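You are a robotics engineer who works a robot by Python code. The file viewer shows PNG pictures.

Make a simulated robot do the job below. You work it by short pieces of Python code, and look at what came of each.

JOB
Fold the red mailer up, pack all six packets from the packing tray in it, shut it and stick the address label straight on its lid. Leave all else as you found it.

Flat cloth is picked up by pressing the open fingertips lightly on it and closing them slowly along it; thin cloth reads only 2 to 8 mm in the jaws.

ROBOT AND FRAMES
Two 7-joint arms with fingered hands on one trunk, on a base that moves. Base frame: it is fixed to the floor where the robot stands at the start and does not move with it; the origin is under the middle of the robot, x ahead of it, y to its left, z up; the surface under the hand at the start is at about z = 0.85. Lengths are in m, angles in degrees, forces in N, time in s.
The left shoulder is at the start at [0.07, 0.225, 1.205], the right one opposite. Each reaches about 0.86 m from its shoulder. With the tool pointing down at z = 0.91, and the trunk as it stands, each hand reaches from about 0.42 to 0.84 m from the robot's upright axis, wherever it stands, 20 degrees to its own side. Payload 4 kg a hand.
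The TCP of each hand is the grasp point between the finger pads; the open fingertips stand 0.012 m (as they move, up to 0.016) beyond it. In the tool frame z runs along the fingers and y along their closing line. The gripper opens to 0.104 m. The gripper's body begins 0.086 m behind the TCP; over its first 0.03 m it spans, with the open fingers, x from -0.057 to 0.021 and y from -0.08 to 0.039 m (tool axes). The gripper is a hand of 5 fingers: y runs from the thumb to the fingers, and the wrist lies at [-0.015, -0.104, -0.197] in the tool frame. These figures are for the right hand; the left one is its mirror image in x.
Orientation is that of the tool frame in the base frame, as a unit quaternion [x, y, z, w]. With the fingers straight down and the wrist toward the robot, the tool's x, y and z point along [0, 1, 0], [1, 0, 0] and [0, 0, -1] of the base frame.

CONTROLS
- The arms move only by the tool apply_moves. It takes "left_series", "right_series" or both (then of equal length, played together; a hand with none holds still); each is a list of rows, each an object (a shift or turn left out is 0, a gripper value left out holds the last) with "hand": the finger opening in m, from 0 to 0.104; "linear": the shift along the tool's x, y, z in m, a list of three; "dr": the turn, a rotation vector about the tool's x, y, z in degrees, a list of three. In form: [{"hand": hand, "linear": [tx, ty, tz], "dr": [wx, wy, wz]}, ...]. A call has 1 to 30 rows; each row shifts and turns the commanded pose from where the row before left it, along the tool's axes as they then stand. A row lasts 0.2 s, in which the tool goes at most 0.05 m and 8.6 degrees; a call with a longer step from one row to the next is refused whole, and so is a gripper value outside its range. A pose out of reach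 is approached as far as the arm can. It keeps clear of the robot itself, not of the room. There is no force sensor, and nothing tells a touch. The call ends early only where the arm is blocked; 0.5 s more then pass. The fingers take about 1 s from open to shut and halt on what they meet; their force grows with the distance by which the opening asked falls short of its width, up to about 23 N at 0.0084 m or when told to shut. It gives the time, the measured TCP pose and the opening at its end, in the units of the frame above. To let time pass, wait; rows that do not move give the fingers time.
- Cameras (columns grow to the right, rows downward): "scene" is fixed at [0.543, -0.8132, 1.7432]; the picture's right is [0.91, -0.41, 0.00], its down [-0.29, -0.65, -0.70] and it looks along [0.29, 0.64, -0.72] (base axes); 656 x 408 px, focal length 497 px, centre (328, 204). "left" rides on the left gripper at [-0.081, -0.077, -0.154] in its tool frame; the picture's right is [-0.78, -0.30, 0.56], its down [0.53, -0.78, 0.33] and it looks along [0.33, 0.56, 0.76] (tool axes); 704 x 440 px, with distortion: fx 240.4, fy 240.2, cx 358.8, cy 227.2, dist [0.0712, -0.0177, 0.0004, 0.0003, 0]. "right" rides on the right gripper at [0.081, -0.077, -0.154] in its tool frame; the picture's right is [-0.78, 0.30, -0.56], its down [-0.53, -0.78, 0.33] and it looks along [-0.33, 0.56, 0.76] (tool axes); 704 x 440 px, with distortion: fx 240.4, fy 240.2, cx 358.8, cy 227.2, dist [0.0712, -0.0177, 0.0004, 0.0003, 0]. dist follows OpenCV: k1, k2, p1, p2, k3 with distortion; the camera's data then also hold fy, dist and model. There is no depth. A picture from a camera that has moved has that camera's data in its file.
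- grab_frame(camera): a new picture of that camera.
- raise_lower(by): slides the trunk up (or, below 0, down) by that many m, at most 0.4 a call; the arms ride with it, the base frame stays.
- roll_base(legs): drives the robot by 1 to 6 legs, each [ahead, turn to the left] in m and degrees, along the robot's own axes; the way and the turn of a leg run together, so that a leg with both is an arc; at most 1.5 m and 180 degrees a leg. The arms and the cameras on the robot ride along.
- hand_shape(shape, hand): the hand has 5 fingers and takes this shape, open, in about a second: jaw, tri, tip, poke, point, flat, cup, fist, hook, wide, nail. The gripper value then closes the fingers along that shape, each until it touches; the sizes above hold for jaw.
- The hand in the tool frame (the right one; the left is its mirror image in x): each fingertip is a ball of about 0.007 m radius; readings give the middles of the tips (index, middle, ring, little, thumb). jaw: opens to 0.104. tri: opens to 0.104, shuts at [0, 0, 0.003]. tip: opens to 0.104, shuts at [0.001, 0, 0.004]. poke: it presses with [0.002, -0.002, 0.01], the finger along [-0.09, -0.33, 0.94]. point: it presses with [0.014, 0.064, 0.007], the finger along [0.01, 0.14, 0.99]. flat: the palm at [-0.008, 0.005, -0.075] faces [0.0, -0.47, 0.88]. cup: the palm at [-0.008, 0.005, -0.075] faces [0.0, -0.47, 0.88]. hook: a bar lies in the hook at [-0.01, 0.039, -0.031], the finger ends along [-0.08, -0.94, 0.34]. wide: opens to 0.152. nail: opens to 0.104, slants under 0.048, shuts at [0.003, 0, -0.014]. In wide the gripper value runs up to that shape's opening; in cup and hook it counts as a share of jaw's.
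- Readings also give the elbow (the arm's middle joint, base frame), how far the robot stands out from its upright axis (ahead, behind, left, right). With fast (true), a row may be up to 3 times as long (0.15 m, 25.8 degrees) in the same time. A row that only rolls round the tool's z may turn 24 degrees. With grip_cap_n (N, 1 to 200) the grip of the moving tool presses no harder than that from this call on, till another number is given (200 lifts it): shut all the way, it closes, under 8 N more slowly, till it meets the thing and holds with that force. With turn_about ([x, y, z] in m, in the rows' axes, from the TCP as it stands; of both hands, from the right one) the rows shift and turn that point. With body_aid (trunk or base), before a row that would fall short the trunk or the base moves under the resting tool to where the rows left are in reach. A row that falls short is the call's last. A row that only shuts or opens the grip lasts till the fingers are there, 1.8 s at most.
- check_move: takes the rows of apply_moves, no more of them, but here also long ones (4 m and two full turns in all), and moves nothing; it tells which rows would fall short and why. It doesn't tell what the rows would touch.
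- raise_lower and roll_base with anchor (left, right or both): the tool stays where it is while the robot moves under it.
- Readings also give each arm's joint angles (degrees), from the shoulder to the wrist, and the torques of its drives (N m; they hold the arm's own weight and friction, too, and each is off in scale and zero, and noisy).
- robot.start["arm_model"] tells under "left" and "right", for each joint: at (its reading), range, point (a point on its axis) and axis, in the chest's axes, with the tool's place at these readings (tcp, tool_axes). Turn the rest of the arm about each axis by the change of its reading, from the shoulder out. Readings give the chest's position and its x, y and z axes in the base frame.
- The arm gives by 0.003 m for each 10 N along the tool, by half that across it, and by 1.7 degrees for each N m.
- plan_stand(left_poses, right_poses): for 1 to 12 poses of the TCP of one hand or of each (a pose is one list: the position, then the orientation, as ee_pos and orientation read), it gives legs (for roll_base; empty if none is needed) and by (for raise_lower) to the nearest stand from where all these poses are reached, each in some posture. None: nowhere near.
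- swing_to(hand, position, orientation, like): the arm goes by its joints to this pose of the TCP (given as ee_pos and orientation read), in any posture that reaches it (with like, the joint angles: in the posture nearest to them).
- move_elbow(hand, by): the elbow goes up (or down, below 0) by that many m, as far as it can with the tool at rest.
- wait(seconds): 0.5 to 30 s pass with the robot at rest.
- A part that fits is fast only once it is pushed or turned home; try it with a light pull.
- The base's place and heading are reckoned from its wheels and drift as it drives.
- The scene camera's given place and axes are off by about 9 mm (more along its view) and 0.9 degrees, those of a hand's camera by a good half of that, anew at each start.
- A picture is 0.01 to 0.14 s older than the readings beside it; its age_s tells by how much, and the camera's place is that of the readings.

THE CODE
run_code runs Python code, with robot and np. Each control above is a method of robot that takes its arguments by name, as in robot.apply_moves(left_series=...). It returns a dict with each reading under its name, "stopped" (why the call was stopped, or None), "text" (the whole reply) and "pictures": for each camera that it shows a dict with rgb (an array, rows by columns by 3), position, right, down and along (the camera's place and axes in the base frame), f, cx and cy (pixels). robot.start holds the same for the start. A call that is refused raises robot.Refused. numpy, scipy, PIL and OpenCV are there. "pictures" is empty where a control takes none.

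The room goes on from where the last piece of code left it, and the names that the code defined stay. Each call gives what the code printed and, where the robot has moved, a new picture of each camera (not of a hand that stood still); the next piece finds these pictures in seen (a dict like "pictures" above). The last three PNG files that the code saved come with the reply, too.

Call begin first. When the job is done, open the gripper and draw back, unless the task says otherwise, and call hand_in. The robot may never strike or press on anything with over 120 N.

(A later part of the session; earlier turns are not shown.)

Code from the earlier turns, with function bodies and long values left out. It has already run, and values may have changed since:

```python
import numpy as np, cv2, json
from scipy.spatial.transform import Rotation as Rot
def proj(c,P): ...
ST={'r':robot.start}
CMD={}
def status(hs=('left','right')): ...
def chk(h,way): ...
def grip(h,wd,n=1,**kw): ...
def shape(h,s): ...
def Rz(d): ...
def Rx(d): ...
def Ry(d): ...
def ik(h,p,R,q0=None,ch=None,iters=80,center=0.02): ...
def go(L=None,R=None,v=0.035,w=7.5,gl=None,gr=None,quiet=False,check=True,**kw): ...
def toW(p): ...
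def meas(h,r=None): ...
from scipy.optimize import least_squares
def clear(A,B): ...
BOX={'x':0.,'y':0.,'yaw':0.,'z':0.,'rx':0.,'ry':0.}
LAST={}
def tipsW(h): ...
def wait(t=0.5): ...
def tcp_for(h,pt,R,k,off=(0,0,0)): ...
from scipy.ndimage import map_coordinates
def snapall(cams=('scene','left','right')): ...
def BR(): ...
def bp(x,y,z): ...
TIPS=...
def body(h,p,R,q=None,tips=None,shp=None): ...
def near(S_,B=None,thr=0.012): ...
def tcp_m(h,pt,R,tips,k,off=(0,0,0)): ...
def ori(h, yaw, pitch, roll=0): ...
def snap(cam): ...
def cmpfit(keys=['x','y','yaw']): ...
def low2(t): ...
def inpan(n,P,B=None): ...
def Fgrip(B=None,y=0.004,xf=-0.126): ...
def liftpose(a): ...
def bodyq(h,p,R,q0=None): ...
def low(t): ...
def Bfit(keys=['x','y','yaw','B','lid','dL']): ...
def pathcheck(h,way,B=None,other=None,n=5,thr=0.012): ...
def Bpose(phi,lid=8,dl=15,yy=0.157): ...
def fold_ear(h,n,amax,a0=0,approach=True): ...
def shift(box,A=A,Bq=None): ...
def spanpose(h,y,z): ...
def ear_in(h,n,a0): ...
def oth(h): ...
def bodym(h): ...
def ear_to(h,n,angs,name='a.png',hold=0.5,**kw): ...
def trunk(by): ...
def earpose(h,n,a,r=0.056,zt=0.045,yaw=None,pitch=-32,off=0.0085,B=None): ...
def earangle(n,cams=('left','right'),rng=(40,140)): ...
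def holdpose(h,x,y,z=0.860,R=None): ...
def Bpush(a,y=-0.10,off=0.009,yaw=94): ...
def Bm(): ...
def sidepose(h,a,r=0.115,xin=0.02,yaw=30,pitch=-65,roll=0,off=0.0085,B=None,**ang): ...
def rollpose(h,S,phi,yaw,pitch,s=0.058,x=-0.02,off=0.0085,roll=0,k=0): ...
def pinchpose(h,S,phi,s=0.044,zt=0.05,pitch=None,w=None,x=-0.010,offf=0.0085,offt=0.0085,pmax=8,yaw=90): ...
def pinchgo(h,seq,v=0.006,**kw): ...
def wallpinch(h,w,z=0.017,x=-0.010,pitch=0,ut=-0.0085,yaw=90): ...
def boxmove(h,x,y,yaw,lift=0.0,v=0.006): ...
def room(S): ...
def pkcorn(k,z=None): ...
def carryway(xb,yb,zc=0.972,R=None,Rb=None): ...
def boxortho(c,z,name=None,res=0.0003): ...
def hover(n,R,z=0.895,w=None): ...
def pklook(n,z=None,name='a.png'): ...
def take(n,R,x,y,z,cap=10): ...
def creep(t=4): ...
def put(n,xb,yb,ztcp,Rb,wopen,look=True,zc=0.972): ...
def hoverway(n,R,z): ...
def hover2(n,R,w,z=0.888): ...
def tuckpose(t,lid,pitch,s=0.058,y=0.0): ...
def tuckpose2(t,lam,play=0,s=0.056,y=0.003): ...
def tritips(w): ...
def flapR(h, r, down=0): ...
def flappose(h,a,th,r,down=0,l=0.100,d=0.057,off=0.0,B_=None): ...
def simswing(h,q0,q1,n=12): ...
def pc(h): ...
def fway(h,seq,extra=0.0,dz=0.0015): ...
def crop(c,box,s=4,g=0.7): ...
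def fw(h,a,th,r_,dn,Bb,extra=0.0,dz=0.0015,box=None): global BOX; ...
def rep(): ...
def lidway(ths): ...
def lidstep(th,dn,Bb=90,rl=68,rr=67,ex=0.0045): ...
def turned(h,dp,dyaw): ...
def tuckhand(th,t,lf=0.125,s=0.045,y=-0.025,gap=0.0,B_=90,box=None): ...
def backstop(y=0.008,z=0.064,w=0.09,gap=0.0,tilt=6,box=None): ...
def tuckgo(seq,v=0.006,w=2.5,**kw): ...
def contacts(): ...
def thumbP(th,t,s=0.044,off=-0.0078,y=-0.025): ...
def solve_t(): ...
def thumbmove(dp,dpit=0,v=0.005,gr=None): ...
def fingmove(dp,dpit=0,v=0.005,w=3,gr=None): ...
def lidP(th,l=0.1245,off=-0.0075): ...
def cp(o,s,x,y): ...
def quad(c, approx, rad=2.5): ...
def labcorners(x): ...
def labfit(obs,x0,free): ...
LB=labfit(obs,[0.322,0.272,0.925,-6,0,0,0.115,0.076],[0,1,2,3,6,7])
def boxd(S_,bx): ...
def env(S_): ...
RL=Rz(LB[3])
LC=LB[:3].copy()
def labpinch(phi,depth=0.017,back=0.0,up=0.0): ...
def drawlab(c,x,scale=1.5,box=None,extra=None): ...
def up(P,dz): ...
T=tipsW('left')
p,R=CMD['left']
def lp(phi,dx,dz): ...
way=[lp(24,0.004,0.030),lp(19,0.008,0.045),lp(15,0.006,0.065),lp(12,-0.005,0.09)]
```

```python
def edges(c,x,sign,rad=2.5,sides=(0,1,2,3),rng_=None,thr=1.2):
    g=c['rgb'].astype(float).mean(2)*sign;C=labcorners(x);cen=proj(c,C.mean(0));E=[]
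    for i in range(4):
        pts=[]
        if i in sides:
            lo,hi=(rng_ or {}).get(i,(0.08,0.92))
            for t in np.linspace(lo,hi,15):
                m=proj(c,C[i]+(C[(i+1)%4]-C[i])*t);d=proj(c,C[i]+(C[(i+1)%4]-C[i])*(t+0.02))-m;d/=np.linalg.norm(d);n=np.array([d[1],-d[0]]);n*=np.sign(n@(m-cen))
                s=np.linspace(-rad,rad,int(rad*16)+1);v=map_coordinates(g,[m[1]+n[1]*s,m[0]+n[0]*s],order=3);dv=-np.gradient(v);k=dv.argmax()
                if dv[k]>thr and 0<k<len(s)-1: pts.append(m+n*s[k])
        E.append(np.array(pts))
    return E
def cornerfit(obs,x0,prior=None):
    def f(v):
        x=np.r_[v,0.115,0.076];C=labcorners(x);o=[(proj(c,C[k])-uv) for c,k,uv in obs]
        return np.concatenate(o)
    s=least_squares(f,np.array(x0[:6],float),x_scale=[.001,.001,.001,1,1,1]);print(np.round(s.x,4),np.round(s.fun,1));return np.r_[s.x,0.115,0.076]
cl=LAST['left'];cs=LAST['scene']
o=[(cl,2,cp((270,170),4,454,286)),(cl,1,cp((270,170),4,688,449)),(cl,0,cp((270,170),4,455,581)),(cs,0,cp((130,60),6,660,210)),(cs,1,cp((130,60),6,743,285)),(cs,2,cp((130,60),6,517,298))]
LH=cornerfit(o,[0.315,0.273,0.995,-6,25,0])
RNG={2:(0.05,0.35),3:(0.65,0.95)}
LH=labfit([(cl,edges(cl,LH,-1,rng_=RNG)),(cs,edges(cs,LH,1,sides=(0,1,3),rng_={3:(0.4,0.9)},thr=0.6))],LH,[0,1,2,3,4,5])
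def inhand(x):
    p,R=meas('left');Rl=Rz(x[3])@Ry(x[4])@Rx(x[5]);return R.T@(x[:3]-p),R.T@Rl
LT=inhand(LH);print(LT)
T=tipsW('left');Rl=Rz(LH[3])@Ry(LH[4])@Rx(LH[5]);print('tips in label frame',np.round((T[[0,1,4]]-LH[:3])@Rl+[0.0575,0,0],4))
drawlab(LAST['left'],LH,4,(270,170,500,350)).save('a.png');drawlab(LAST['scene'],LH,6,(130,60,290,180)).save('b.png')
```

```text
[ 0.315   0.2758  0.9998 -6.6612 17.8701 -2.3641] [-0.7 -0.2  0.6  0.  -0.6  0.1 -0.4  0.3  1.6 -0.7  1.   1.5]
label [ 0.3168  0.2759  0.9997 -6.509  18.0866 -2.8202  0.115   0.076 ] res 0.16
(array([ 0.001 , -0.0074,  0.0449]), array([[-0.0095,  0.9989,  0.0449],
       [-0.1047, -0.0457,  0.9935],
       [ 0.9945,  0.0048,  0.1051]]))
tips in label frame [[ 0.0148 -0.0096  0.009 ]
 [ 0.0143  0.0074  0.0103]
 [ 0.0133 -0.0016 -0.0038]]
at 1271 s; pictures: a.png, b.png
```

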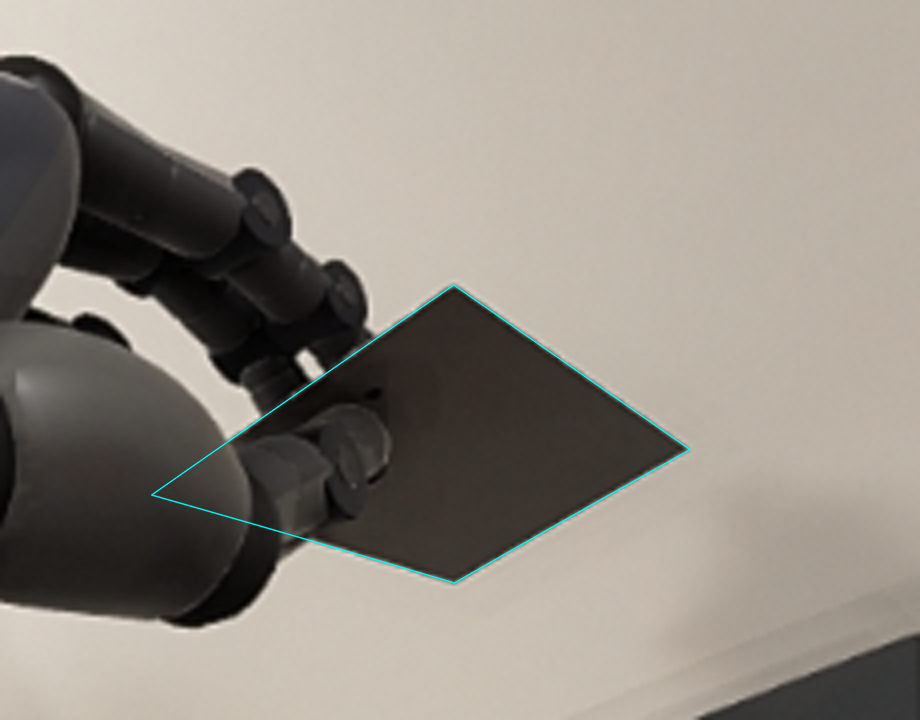

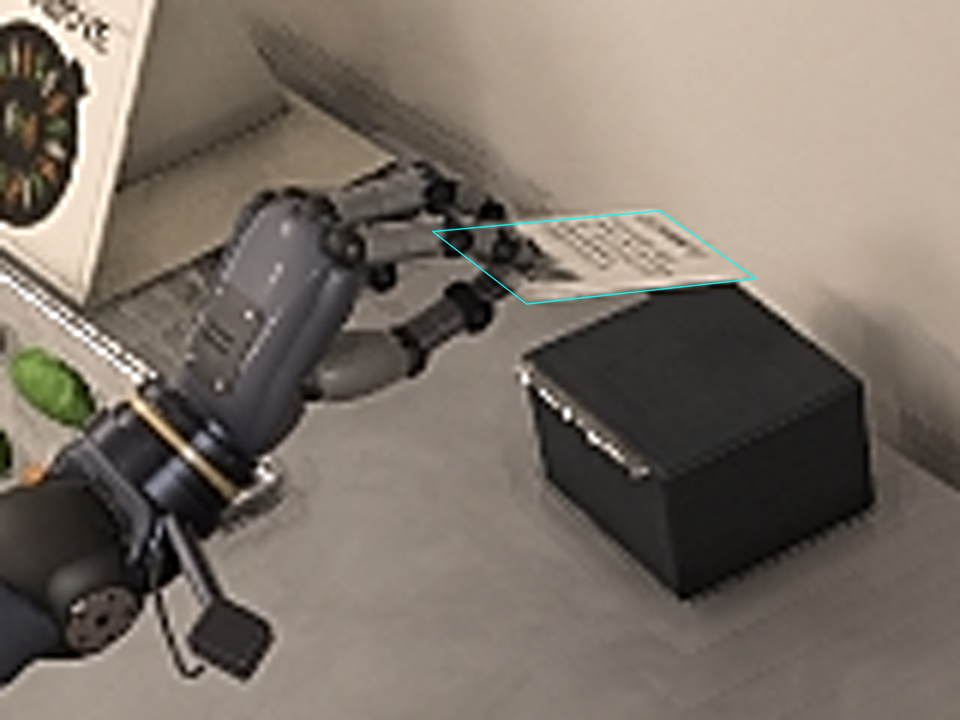

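```python
BOX.update(x=0.001,y=0.0136,yaw=1.5,B=89.5,lid=91,F=86)
ZL=0.9293
def labtarget(tau,phi=None,lift=0.0,LT_=None,yb=-0.017,xb=0.058):
    t,Q=LT_ or LT
    Rl=BR()@Ry(tau);far=bp(xb,yb,0);far[2]=ZL+lift
    cen=far-Rl@np.array([0.0575,0,0]);R=Rl@Q.T;p=cen-R@t
    return p,R
pT,RT=labtarget(22);print(pT,np.round(RT,3))
q=None
for lift in (0.05,0.0):
    p,R=labtarget(22,lift=lift);q,e,ea,mg=ik('left',p,R,q0=q,center=0.005);S_=body('left',p,R,q);print(np.round(q),e,mg,near(S_,None,0.02),env(S_))
wayL=[(np.array([0.17,0.26,1.04]),CMD['left'][1]),(np.array([0.05,0.14,1.04]),RT),labtarget(22,lift=0.06)]
pathcheck('left',wayL,other=bodym('right'),thr=0.02,n=4)
chk('left',wayL+[labtarget(22),(pT+[-0.06,0,0],RT)])
print(TIPS.keys(),TIPS.get('poke'))
```

```text
[-0.035  -0.0059  0.9702] [[-0.018  0.276  0.961]
 [ 0.999 -0.038  0.03 ]
 [ 0.045  0.96  -0.275]]
[-18. -19. -28. 108.  31.  23. -64.] 2.323817335362124e-16 4.201993547522932 [] printer 392#44 dump 360 table 109#3
[-11.  -6. -36. 100.  50.  38. -72.] 8.514294263939367e-17 16.965894633531384 ['F 13#67', 'lid 17#67', 'tuck 17#67'] printer 382#44 dump 317 table 59#3
  t0.5 [0.008 0.067 1.035] ik 0.000 0 [] 0.217
  t0.8 [-0.014  0.031  1.033] ik 0.011 0 [] 0.198
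  t1.0 [-0.035 -0.006  1.03 ] ik 0.017 0 [] 0.185
every row is in reach
left fingertips at the last pose, as now bent (base frame): [[0.502, -0.128, 0.974], [0.495, -0.112, 0.975], [0.427, -0.125, 0.982], [0.418, -0.116, 0.983], [0.494, -0.122, 0.962]]
dict_keys(['point', 'poke', 'flat', 'hook']) [[0.0011, 0.007, 0.005], [-0.009, -0.004, -0.0419], [-0.0248, -0.0074, -0.0488], [-0.0381, -0.0076, -0.056], [0.0109, 0.0, -0.0379]]
at 1271 s; pictures: scene
```

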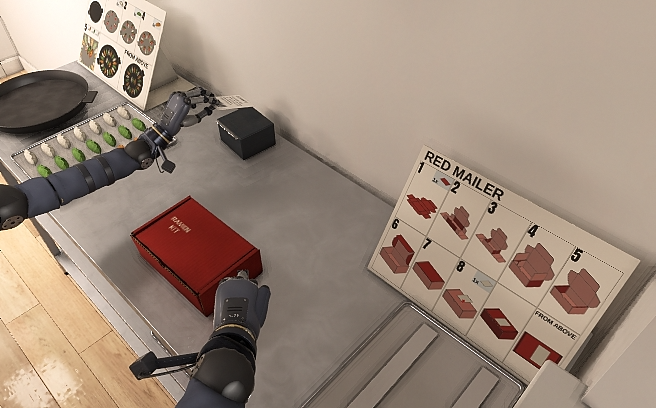

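```python
wayL[-1]=labtarget(22,lift=0.05)
go(L=wayL,v=0.02,w=3);wait(0.5);status(['left']);print(ST['r']['left_fingertips'],toW(ST['r']['left_elbow']))
snapall()
def labnow(LT_=None):
    t,Q=LT_ or LT;p,R=meas('left');e=Rot.from_matrix(R@Q).as_euler('ZYX',degrees=True);return np.r_[p+R@t,e,0.115,0.076]
x=labnow();print(x)
drawlab(LAST['left'],x,4,(270,170,500,350)).save('a.png');drawlab(LAST['scene'],x,5,(100,140,290,330)).save('b.png');drawlab(LAST['right'],x,4,(140,70,380,280)).save('c.png')
```

```text
left pos [-0.0367 -0.0056  1.0191] err mm [-1.7  0.3 -1.1] ang 0.0 w 0.0009 tri q [10.4, 11.4, -60.9, 107.8, 87.8, 62.3, -96.4]
left pos [-0.0364 -0.0052  1.019 ] err mm [-1.4  0.7 -1.2] ang 0.3 w 0.0009 tri q [10.5, 11.5, -60.9, 107.8, 87.9, 62.2, -96.3]
[[-0.0079, 0.006, 0.0033], [0.0089, 0.0074, 0.0045], [0.0254, -0.0049, -0.0638], [0.037, -0.0053, -0.069], [0.0001, -0.0065, 0.0011]] [-0.3907  0.2844  0.9257]
[ 0.0047 -0.0027  0.9995  1.3517 22.141   0.1059  0.115   0.076 ]
at 1278 s; pictures: scene, left, a.png, b.png, c.png
```

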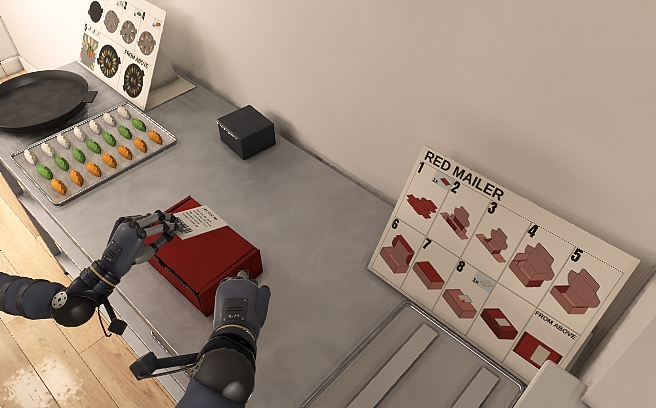

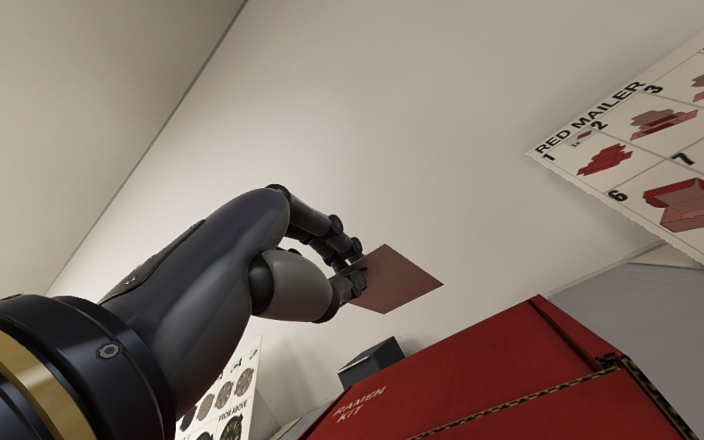

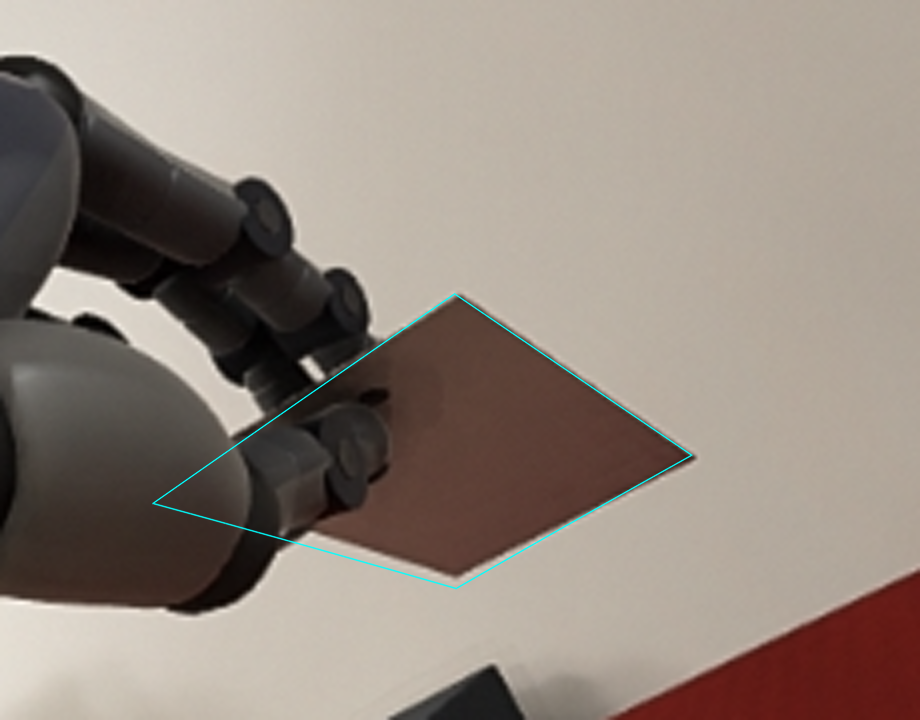

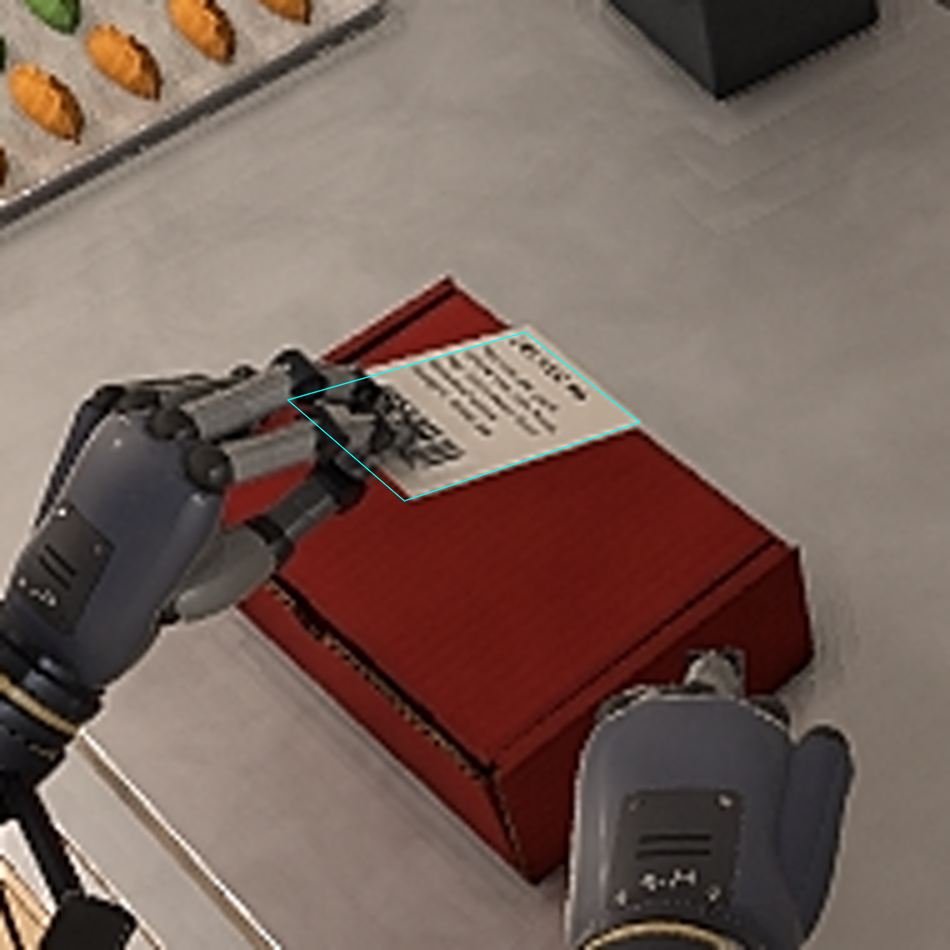

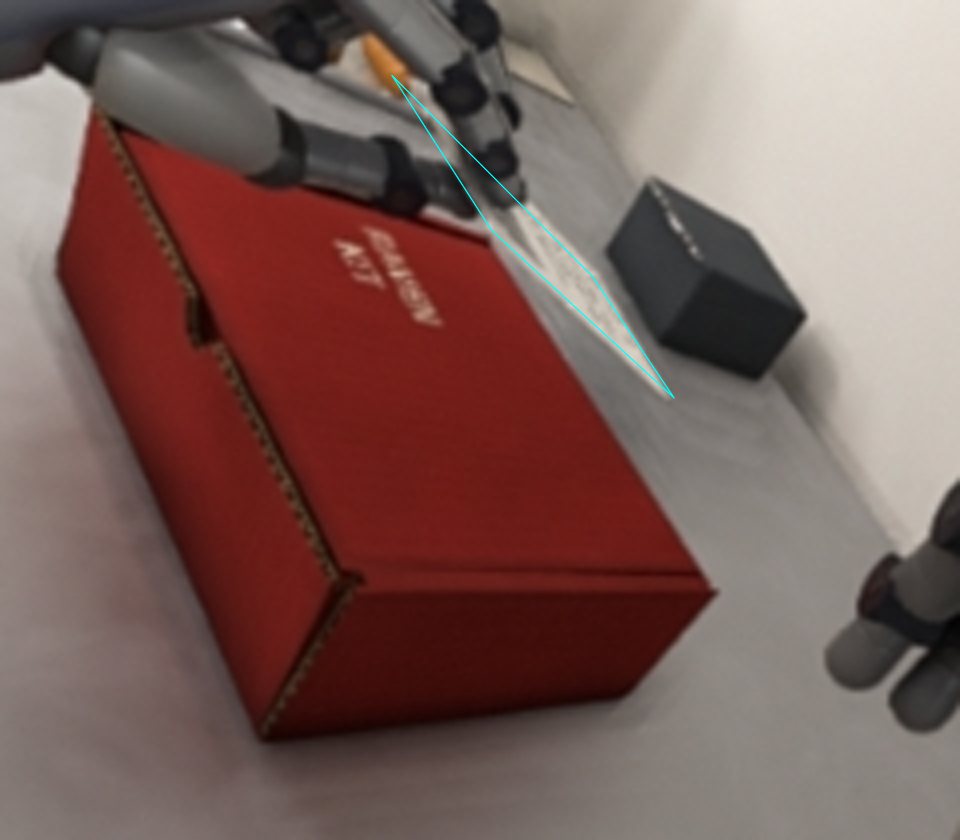

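```python
def labrefit(x,use=('left','scene')):
    for rad in (4,2):
        obs=[]
        if 'left' in use: obs.append((LAST['left'],edges(LAST['left'],x,-1,rad=rad,rng_=RNG)))
        if 'scene' in use: obs.append((LAST['scene'],edges(LAST['scene'],x,1,rad=rad,sides=(0,1,3),rng_={3:(0.45,0.9),0:(0.3,0.9)},thr=1.0)))
        x=labfit(obs,x,[0,1,2,3,4,5])
    return x
x=labrefit(labnow());LT=inhand(x)
BOX['yaw']=1.6
shape('right','poke')
P=labtarget(22,lift=0.012)
go(L=up(P,0.001),v=0.01,w=2);wait(0.5);status(['left'])
snapall();x=labnow();print(x,labcorners(x))
drawlab(LAST['left'],x,4,(270,170,500,350)).save('a.png');drawlab(LAST['scene'],x,5,(100,140,290,330)).save('b.png');drawlab(LAST['right'],x,4,(140,70,380,280)).save('c.png')
```

```text
label [ 0.0063 -0.0032  1.0006  1.4451 22.6616  3.2914  0.115   0.076 ] res 0.14
label [ 0.0067 -0.0031  1.0006  1.4221 22.7227  3.2102  0.115   0.076 ] res 0.11
right poke [[0.0019, 0.0047, 0.0049], [-0.0097, -0.003, -0.0453], [-0.0253, -0.0064, -0.049], [-0.0377, -0.0089, -0.0546], [0.0118, -0.0004, -0.0376]] 0.0001 None
left pos [-0.0378 -0.0048  0.9789] err mm [-0.7  0.7 -2.9] ang 0.1 w 0.0 tri q [9.5, 10.6, -62.3, 99.9, 81.6, 66.4, -85.4]
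left pos [-0.0379 -0.0046  0.9791] err mm [-0.8  0.8 -2.7] ang 0.1 w 0.0 tri q [9.5, 10.5, -62.3, 100.0, 81.7, 66.3, -85.5]
[ 0.0054 -0.0025  0.9613  1.6006 21.8848  0.0904  0.115   0.076 ] [[ 0.0577  0.037   0.9399]
 [ 0.0598 -0.039   0.9398]
 [-0.0469 -0.0419  0.9826]
 [-0.0489  0.034   0.9828]]
at 1281 s; pictures: scene, right, left, a.png, b.png, c.png
```

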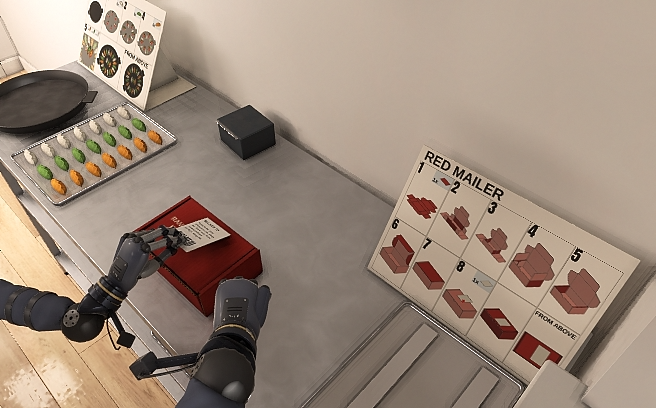

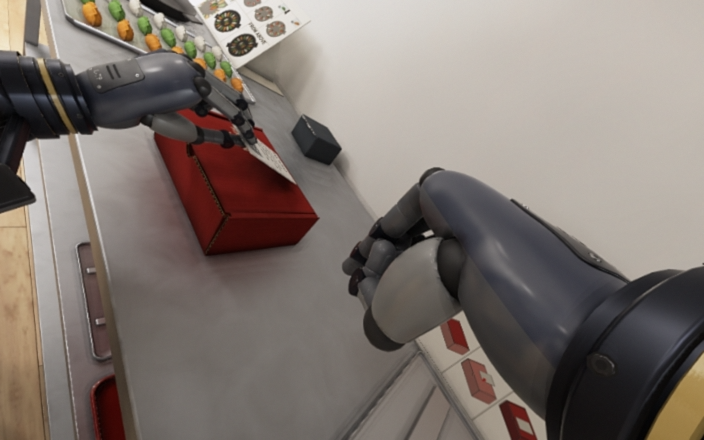

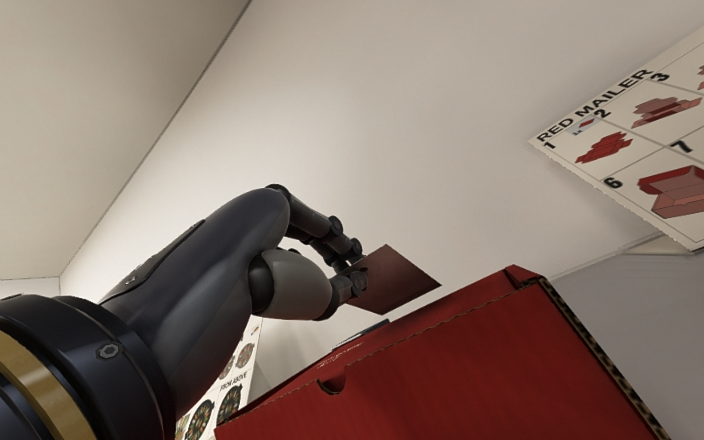

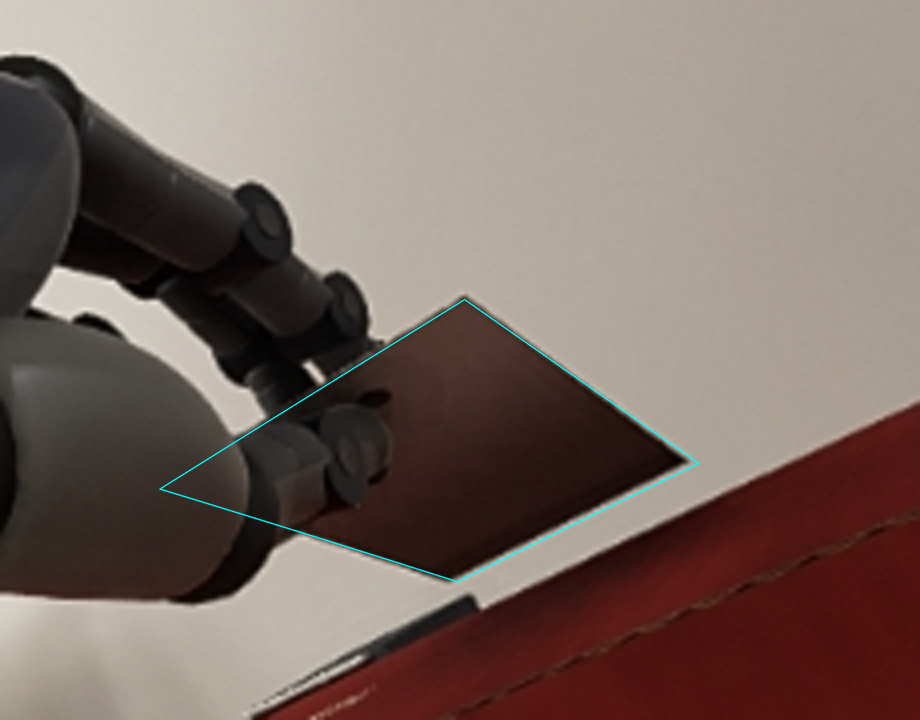

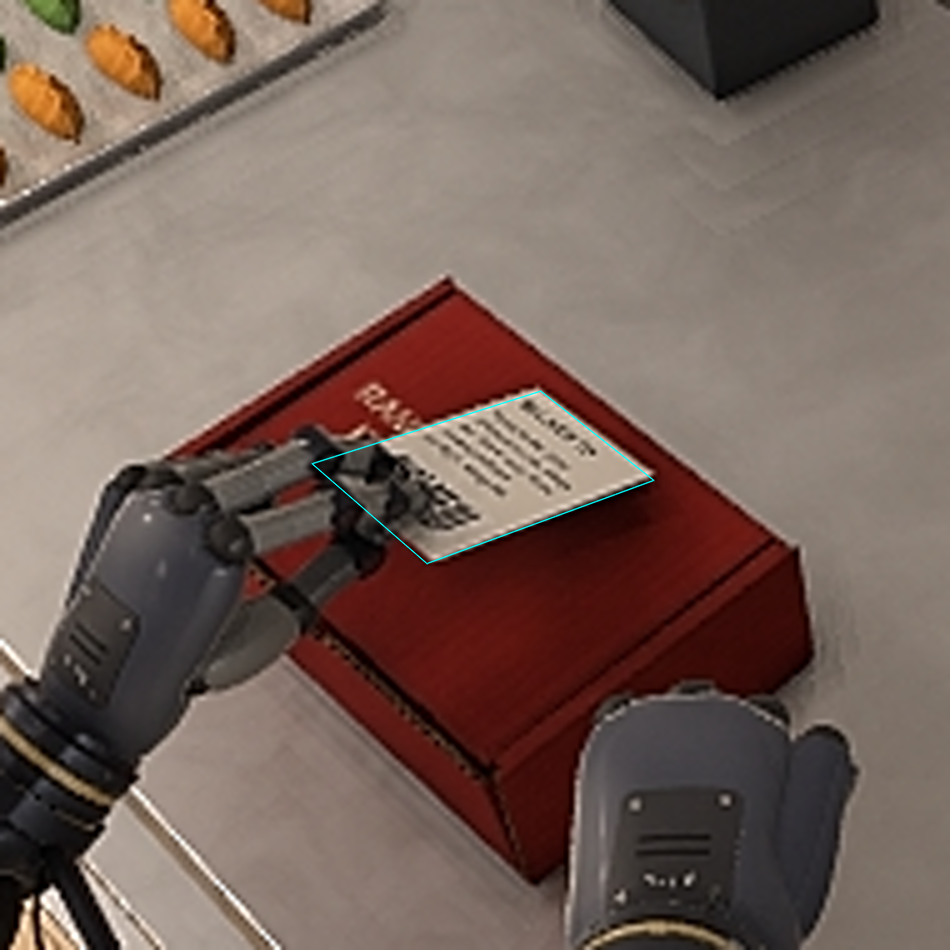

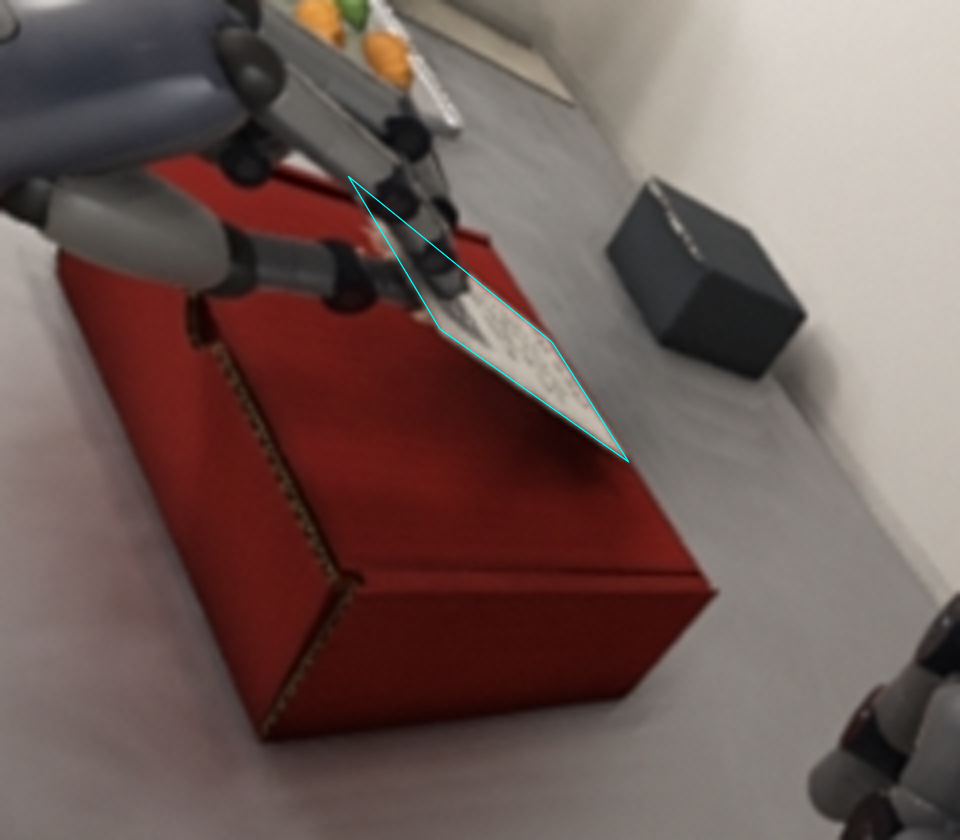

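```python
x=labrefit(labnow());LT=inhand(x)
err=meas('left')[0]-CMD['left'][0]
P=labtarget(21.5,lift=0.004);P=(P[0]-err,P[1])
go(L=P,v=0.005,w=1.5,quiet=True);wait(0.5);snapall();x=labrefit(labnow());LT=inhand(x);print(labcorners(x))
err=meas('left')[0]-CMD['left'][0]
P=labtarget(21.5,lift=-0.003);P=(P[0]-err-[0.001,0,0],P[1])
go(L=P,v=0.003,w=1.5,quiet=True);wait(0.5);status(['left'])
snapall();x=labrefit(labnow());print(labcorners(x),near(bodym('left'),None,0.02))
drawlab(LAST['left'],x,4,(270,170,500,350)).save('a.png');drawlab(LAST['scene'],x,5,(100,140,290,330)).save('b.png');drawlab(LAST['right'],x,4,(140,70,380,280)).save('c.png')
```

```text
label [ 0.0055 -0.0016  0.9621  2.9457 21.5301 -0.2187  0.115   0.076 ] res 0.13
label [ 0.0057 -0.0015  0.9621  2.9785 21.5326 -0.2239  0.115   0.076 ] res 0.14
label [ 0.0065 -0.003   0.9545  1.6605 21.3638 -0.3205  0.115   0.076 ] res 0.12
label [ 0.0065 -0.003   0.9545  1.6503 21.338  -0.3296  0.115   0.076 ] res 0.12
[[ 0.0589  0.0365  0.9333]
 [ 0.0612 -0.0394  0.9337]
 [-0.0459 -0.0425  0.9756]
 [-0.0482  0.0334  0.9752]]
left pos [-0.0397 -0.006   0.9657] err mm [-1.3  0.3 -1.3] ang 0.3 w 0.0 tri q [9.9, 11.6, -63.6, 98.1, 81.6, 66.6, -82.9]
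label [ 0.0088 -0.0039  0.9472  0.7526 21.6954  0.368   0.115   0.076 ] res 0.20
label [ 0.009  -0.0039  0.9472  0.6047 21.6811  0.2994  0.115   0.076 ] res 0.23
[[ 0.0621  0.0347  0.9262]
 [ 0.0628 -0.0413  0.9258]
 [-0.0441 -0.0425  0.9683]
 [-0.0448  0.0335  0.9686]] ['F 10#67', 'lid 14#69', 'tuck 14#69']
at 1284 s; pictures: scene, left, a.png, b.png, c.png
```

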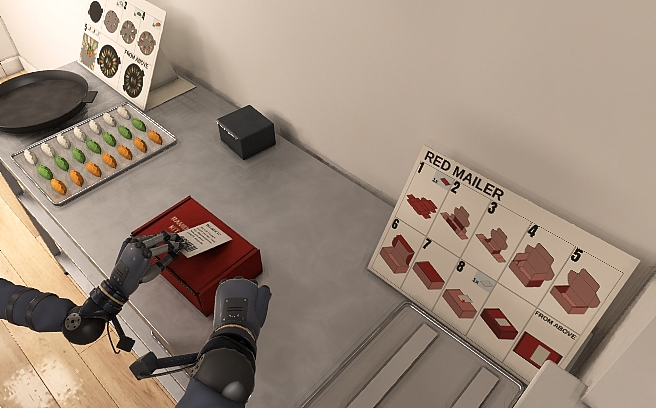

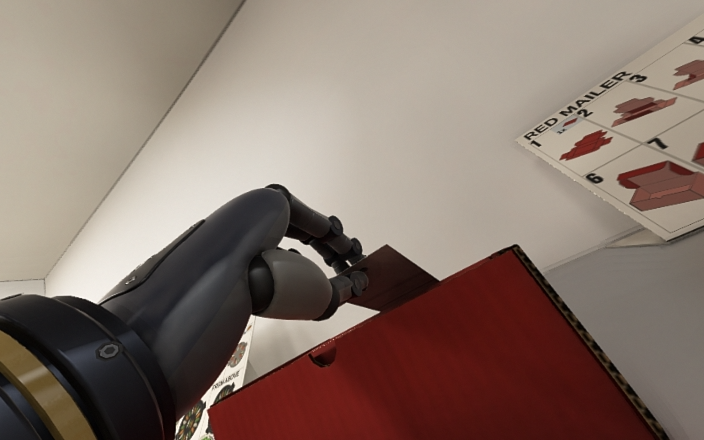

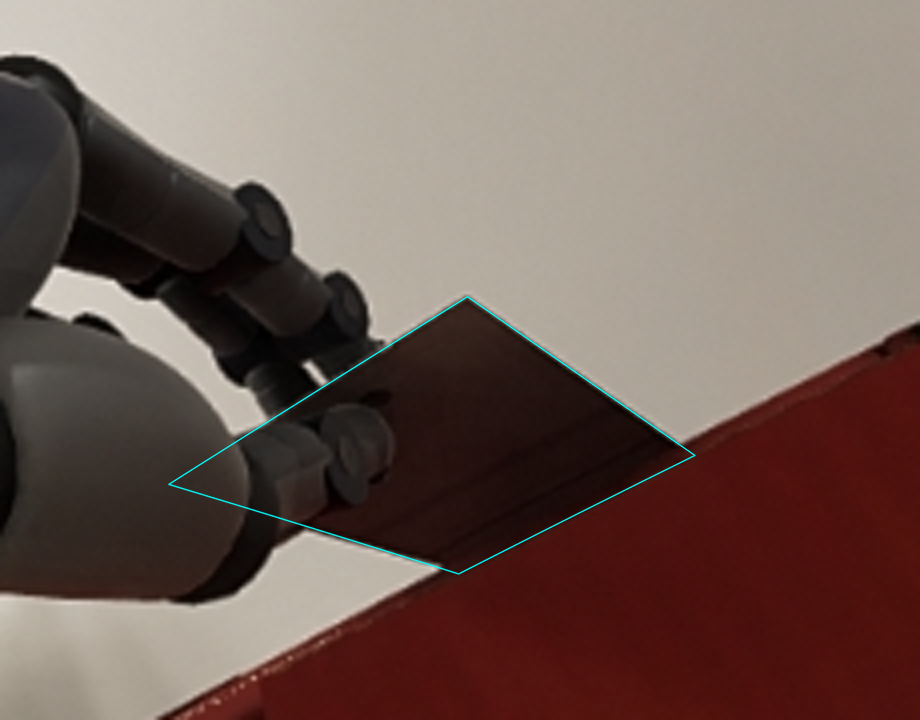

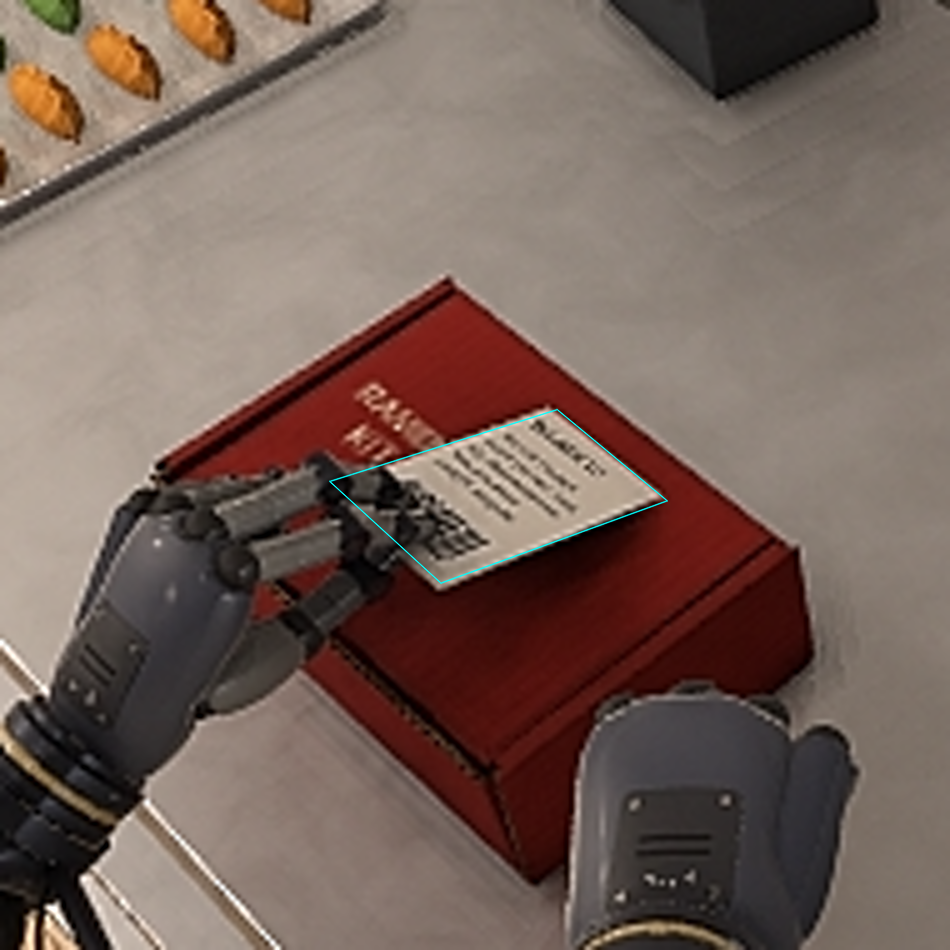

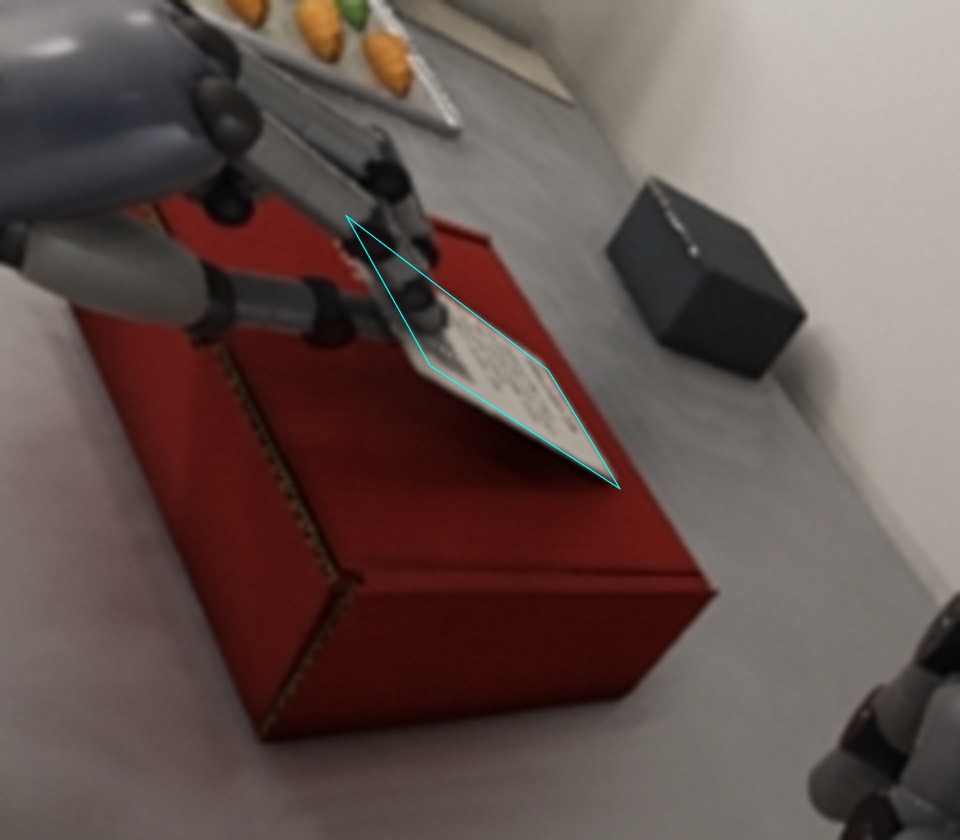

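```python
def labrefit3(x,cams=('left','scene','right')):
    for rad in (4,2):
        obs=[]
        if 'left' in cams: obs.append((LAST['left'],edges(LAST['left'],x,-1,rad=rad,sides=(1,2,3),rng_={1:(0.25,0.92),2:(0.05,0.3),3:(0.6,0.85)})))
        if 'scene' in cams: obs.append((LAST['scene'],edges(LAST['scene'],x,1,rad=rad,rng_={3:(0.45,0.9),2:(0.05,0.3)},thr=1.0)))
        if 'right' in cams: obs.append((LAST['right'],edges(LAST['right'],x,1,rad=rad,sides=(0,1,3),rng_={3:(0.55,0.9),1:(0.05,0.8)},thr=1.0)))
        x=labfit(obs,x,[0,1,2,3,4,5])
    return x
x=labrefit3(labnow());print(labcorners(x));LTc=inhand(x)
print('pitch in hand',np.degrees(np.arcsin(-LTc[1][1,0])),np.degrees(np.arcsin(-LT[1][1,0])))
drawlab(LAST['left'],x,4,(270,170,500,350)).save('a.png');drawlab(LAST['scene'],x,8,(150,190,270,290)).save('b.png');drawlab(LAST['right'],x,7,(200,110,330,230)).save('c.png')
```

```text
label [ 0.0062 -0.004   0.948   1.629  20.1591  0.3636  0.115   0.076 ] res 0.16
label [ 0.0063 -0.004   0.9479  1.6193 20.2045  0.3718  0.115   0.076 ] res 0.13
[[ 0.0592  0.0355  0.9283]
 [ 0.0612 -0.0404  0.9279]
 [-0.0467 -0.0435  0.9676]
 [-0.0487  0.0325  0.968 ]]
pitch in hand 4.559507660113903 6.093284862532422
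at 1284 s; pictures: a.png, b.png, c.png
```

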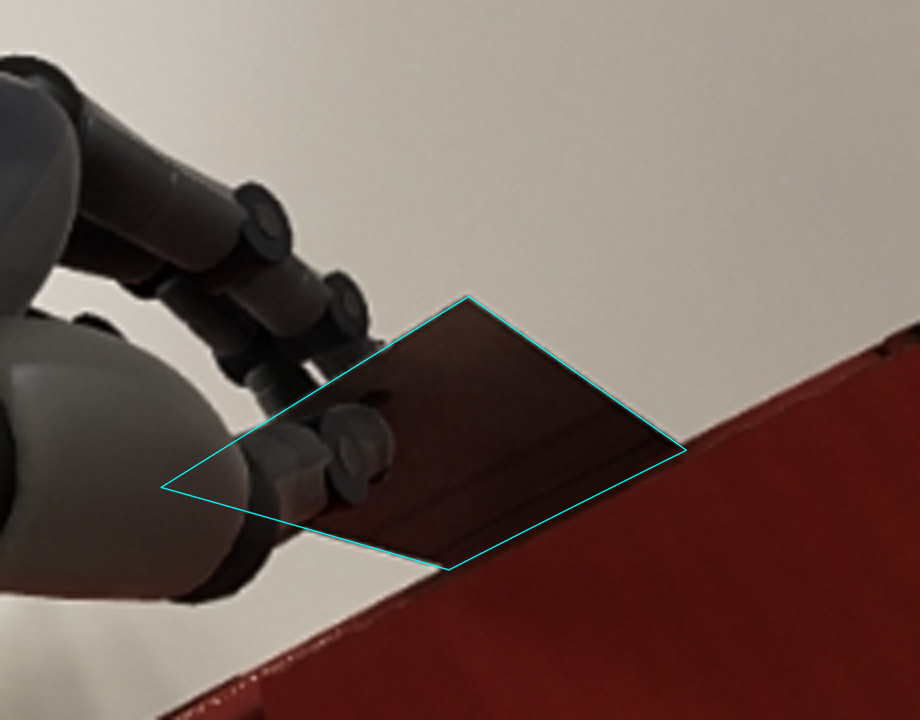

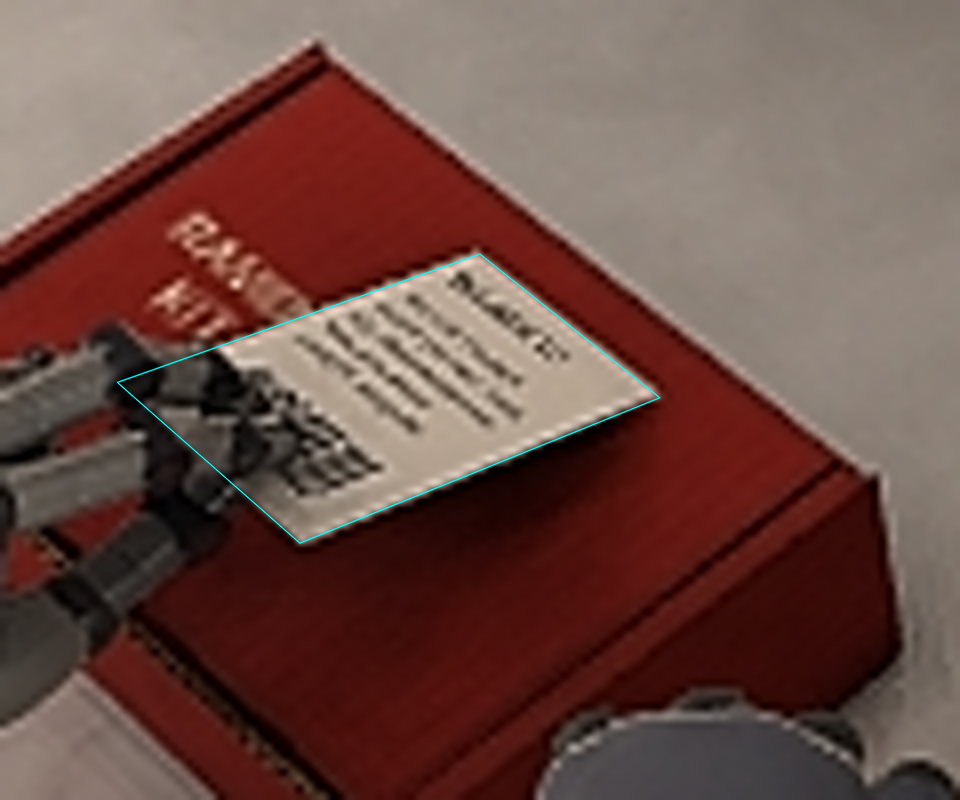

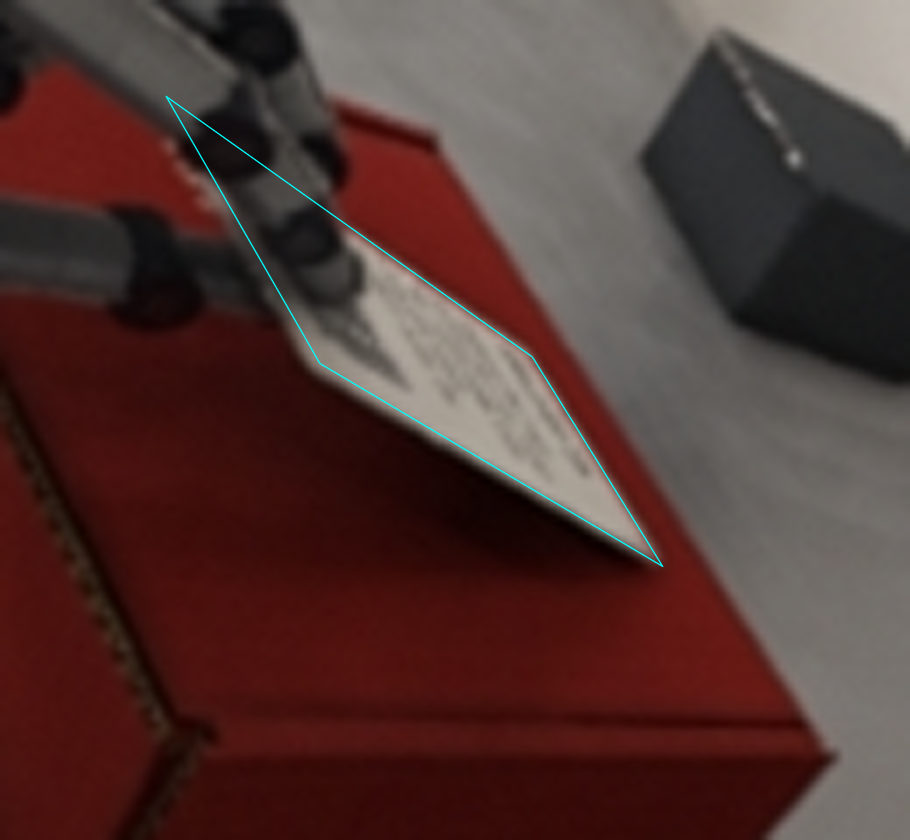

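```python
LP=x.copy();Rl=Rz(x[3])@Ry(x[4])@Rx(x[5])
RP=ori('right',60,-12)
pin=x[:3]+Rl@np.array([0.0575-0.014,0,0.007])+[0,0,0.0012];print(pin)
pP=tcp_for('right',pin,RP,0)
way=[(np.array([0.0,-0.14,1.03]),RP),(pP+[0,0,0.04],RP),(pP+[0,0,0.008],RP)]
pathcheck('right',way,other=bodym('left'),thr=0.006,n=4)
q,e,ea,mg=ik('right',pP,RP,center=0.002);print(np.round(q),mg,clear(body('right',pP,RP,q),bodym('left')))
go(R=way[:2],v=0.03);go(R=way[2:],v=0.01);wait(0.5);status();print(tipsW('right')[0],room(bodym('right'))[0])
snapall()
drawlab(LAST['left'],x,4,(270,170,500,350)).save('a.png');drawlab(LAST['scene'],x,8,(150,190,270,290)).save('b.png');drawlab(LAST['right'],x,1.6).save('c.png')
```

```text
[ 0.0495 -0.0028  0.9407]
[ 68.  32. -80.  89.  78. -38.  -9.] 54.91118124219149 0.04218342866044623
right pos [ 0.0517 -0.0046  0.9828] err mm [ 0.5  0.6 -0.7] ang 0.3 w 0.0001 poke q [75.2, 33.6, -84.5, 91.6, 81.7, -38.7, -5.5]
right pos [ 0.0504 -0.0046  0.9523] err mm [-0.8  0.6  0.8] ang 0.3 w 0.0001 poke q [72.0, 33.0, -85.2, 89.9, 80.1, -36.1, -7.0]
left pos [-0.0391 -0.0065  0.9649] err mm [-0.7 -0.1 -2.1] ang 0.1 w 0.0 tri q [9.9, 11.6, -63.5, 98.5, 81.7, 66.5, -83.3]
right pos [ 0.0505 -0.0047  0.9523] err mm [-0.7  0.6  0.8] ang 0.3 w 0.0001 poke q [72.0, 33.0, -85.2, 89.9, 80.1, -36.1, -7.0]
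[ 0.0488 -0.0022  0.9495] wall 0.259 sill 0.223 card 0.374 tray 0.209
at 1289 s; pictures: scene, right, a.png, b.png, c.png
```

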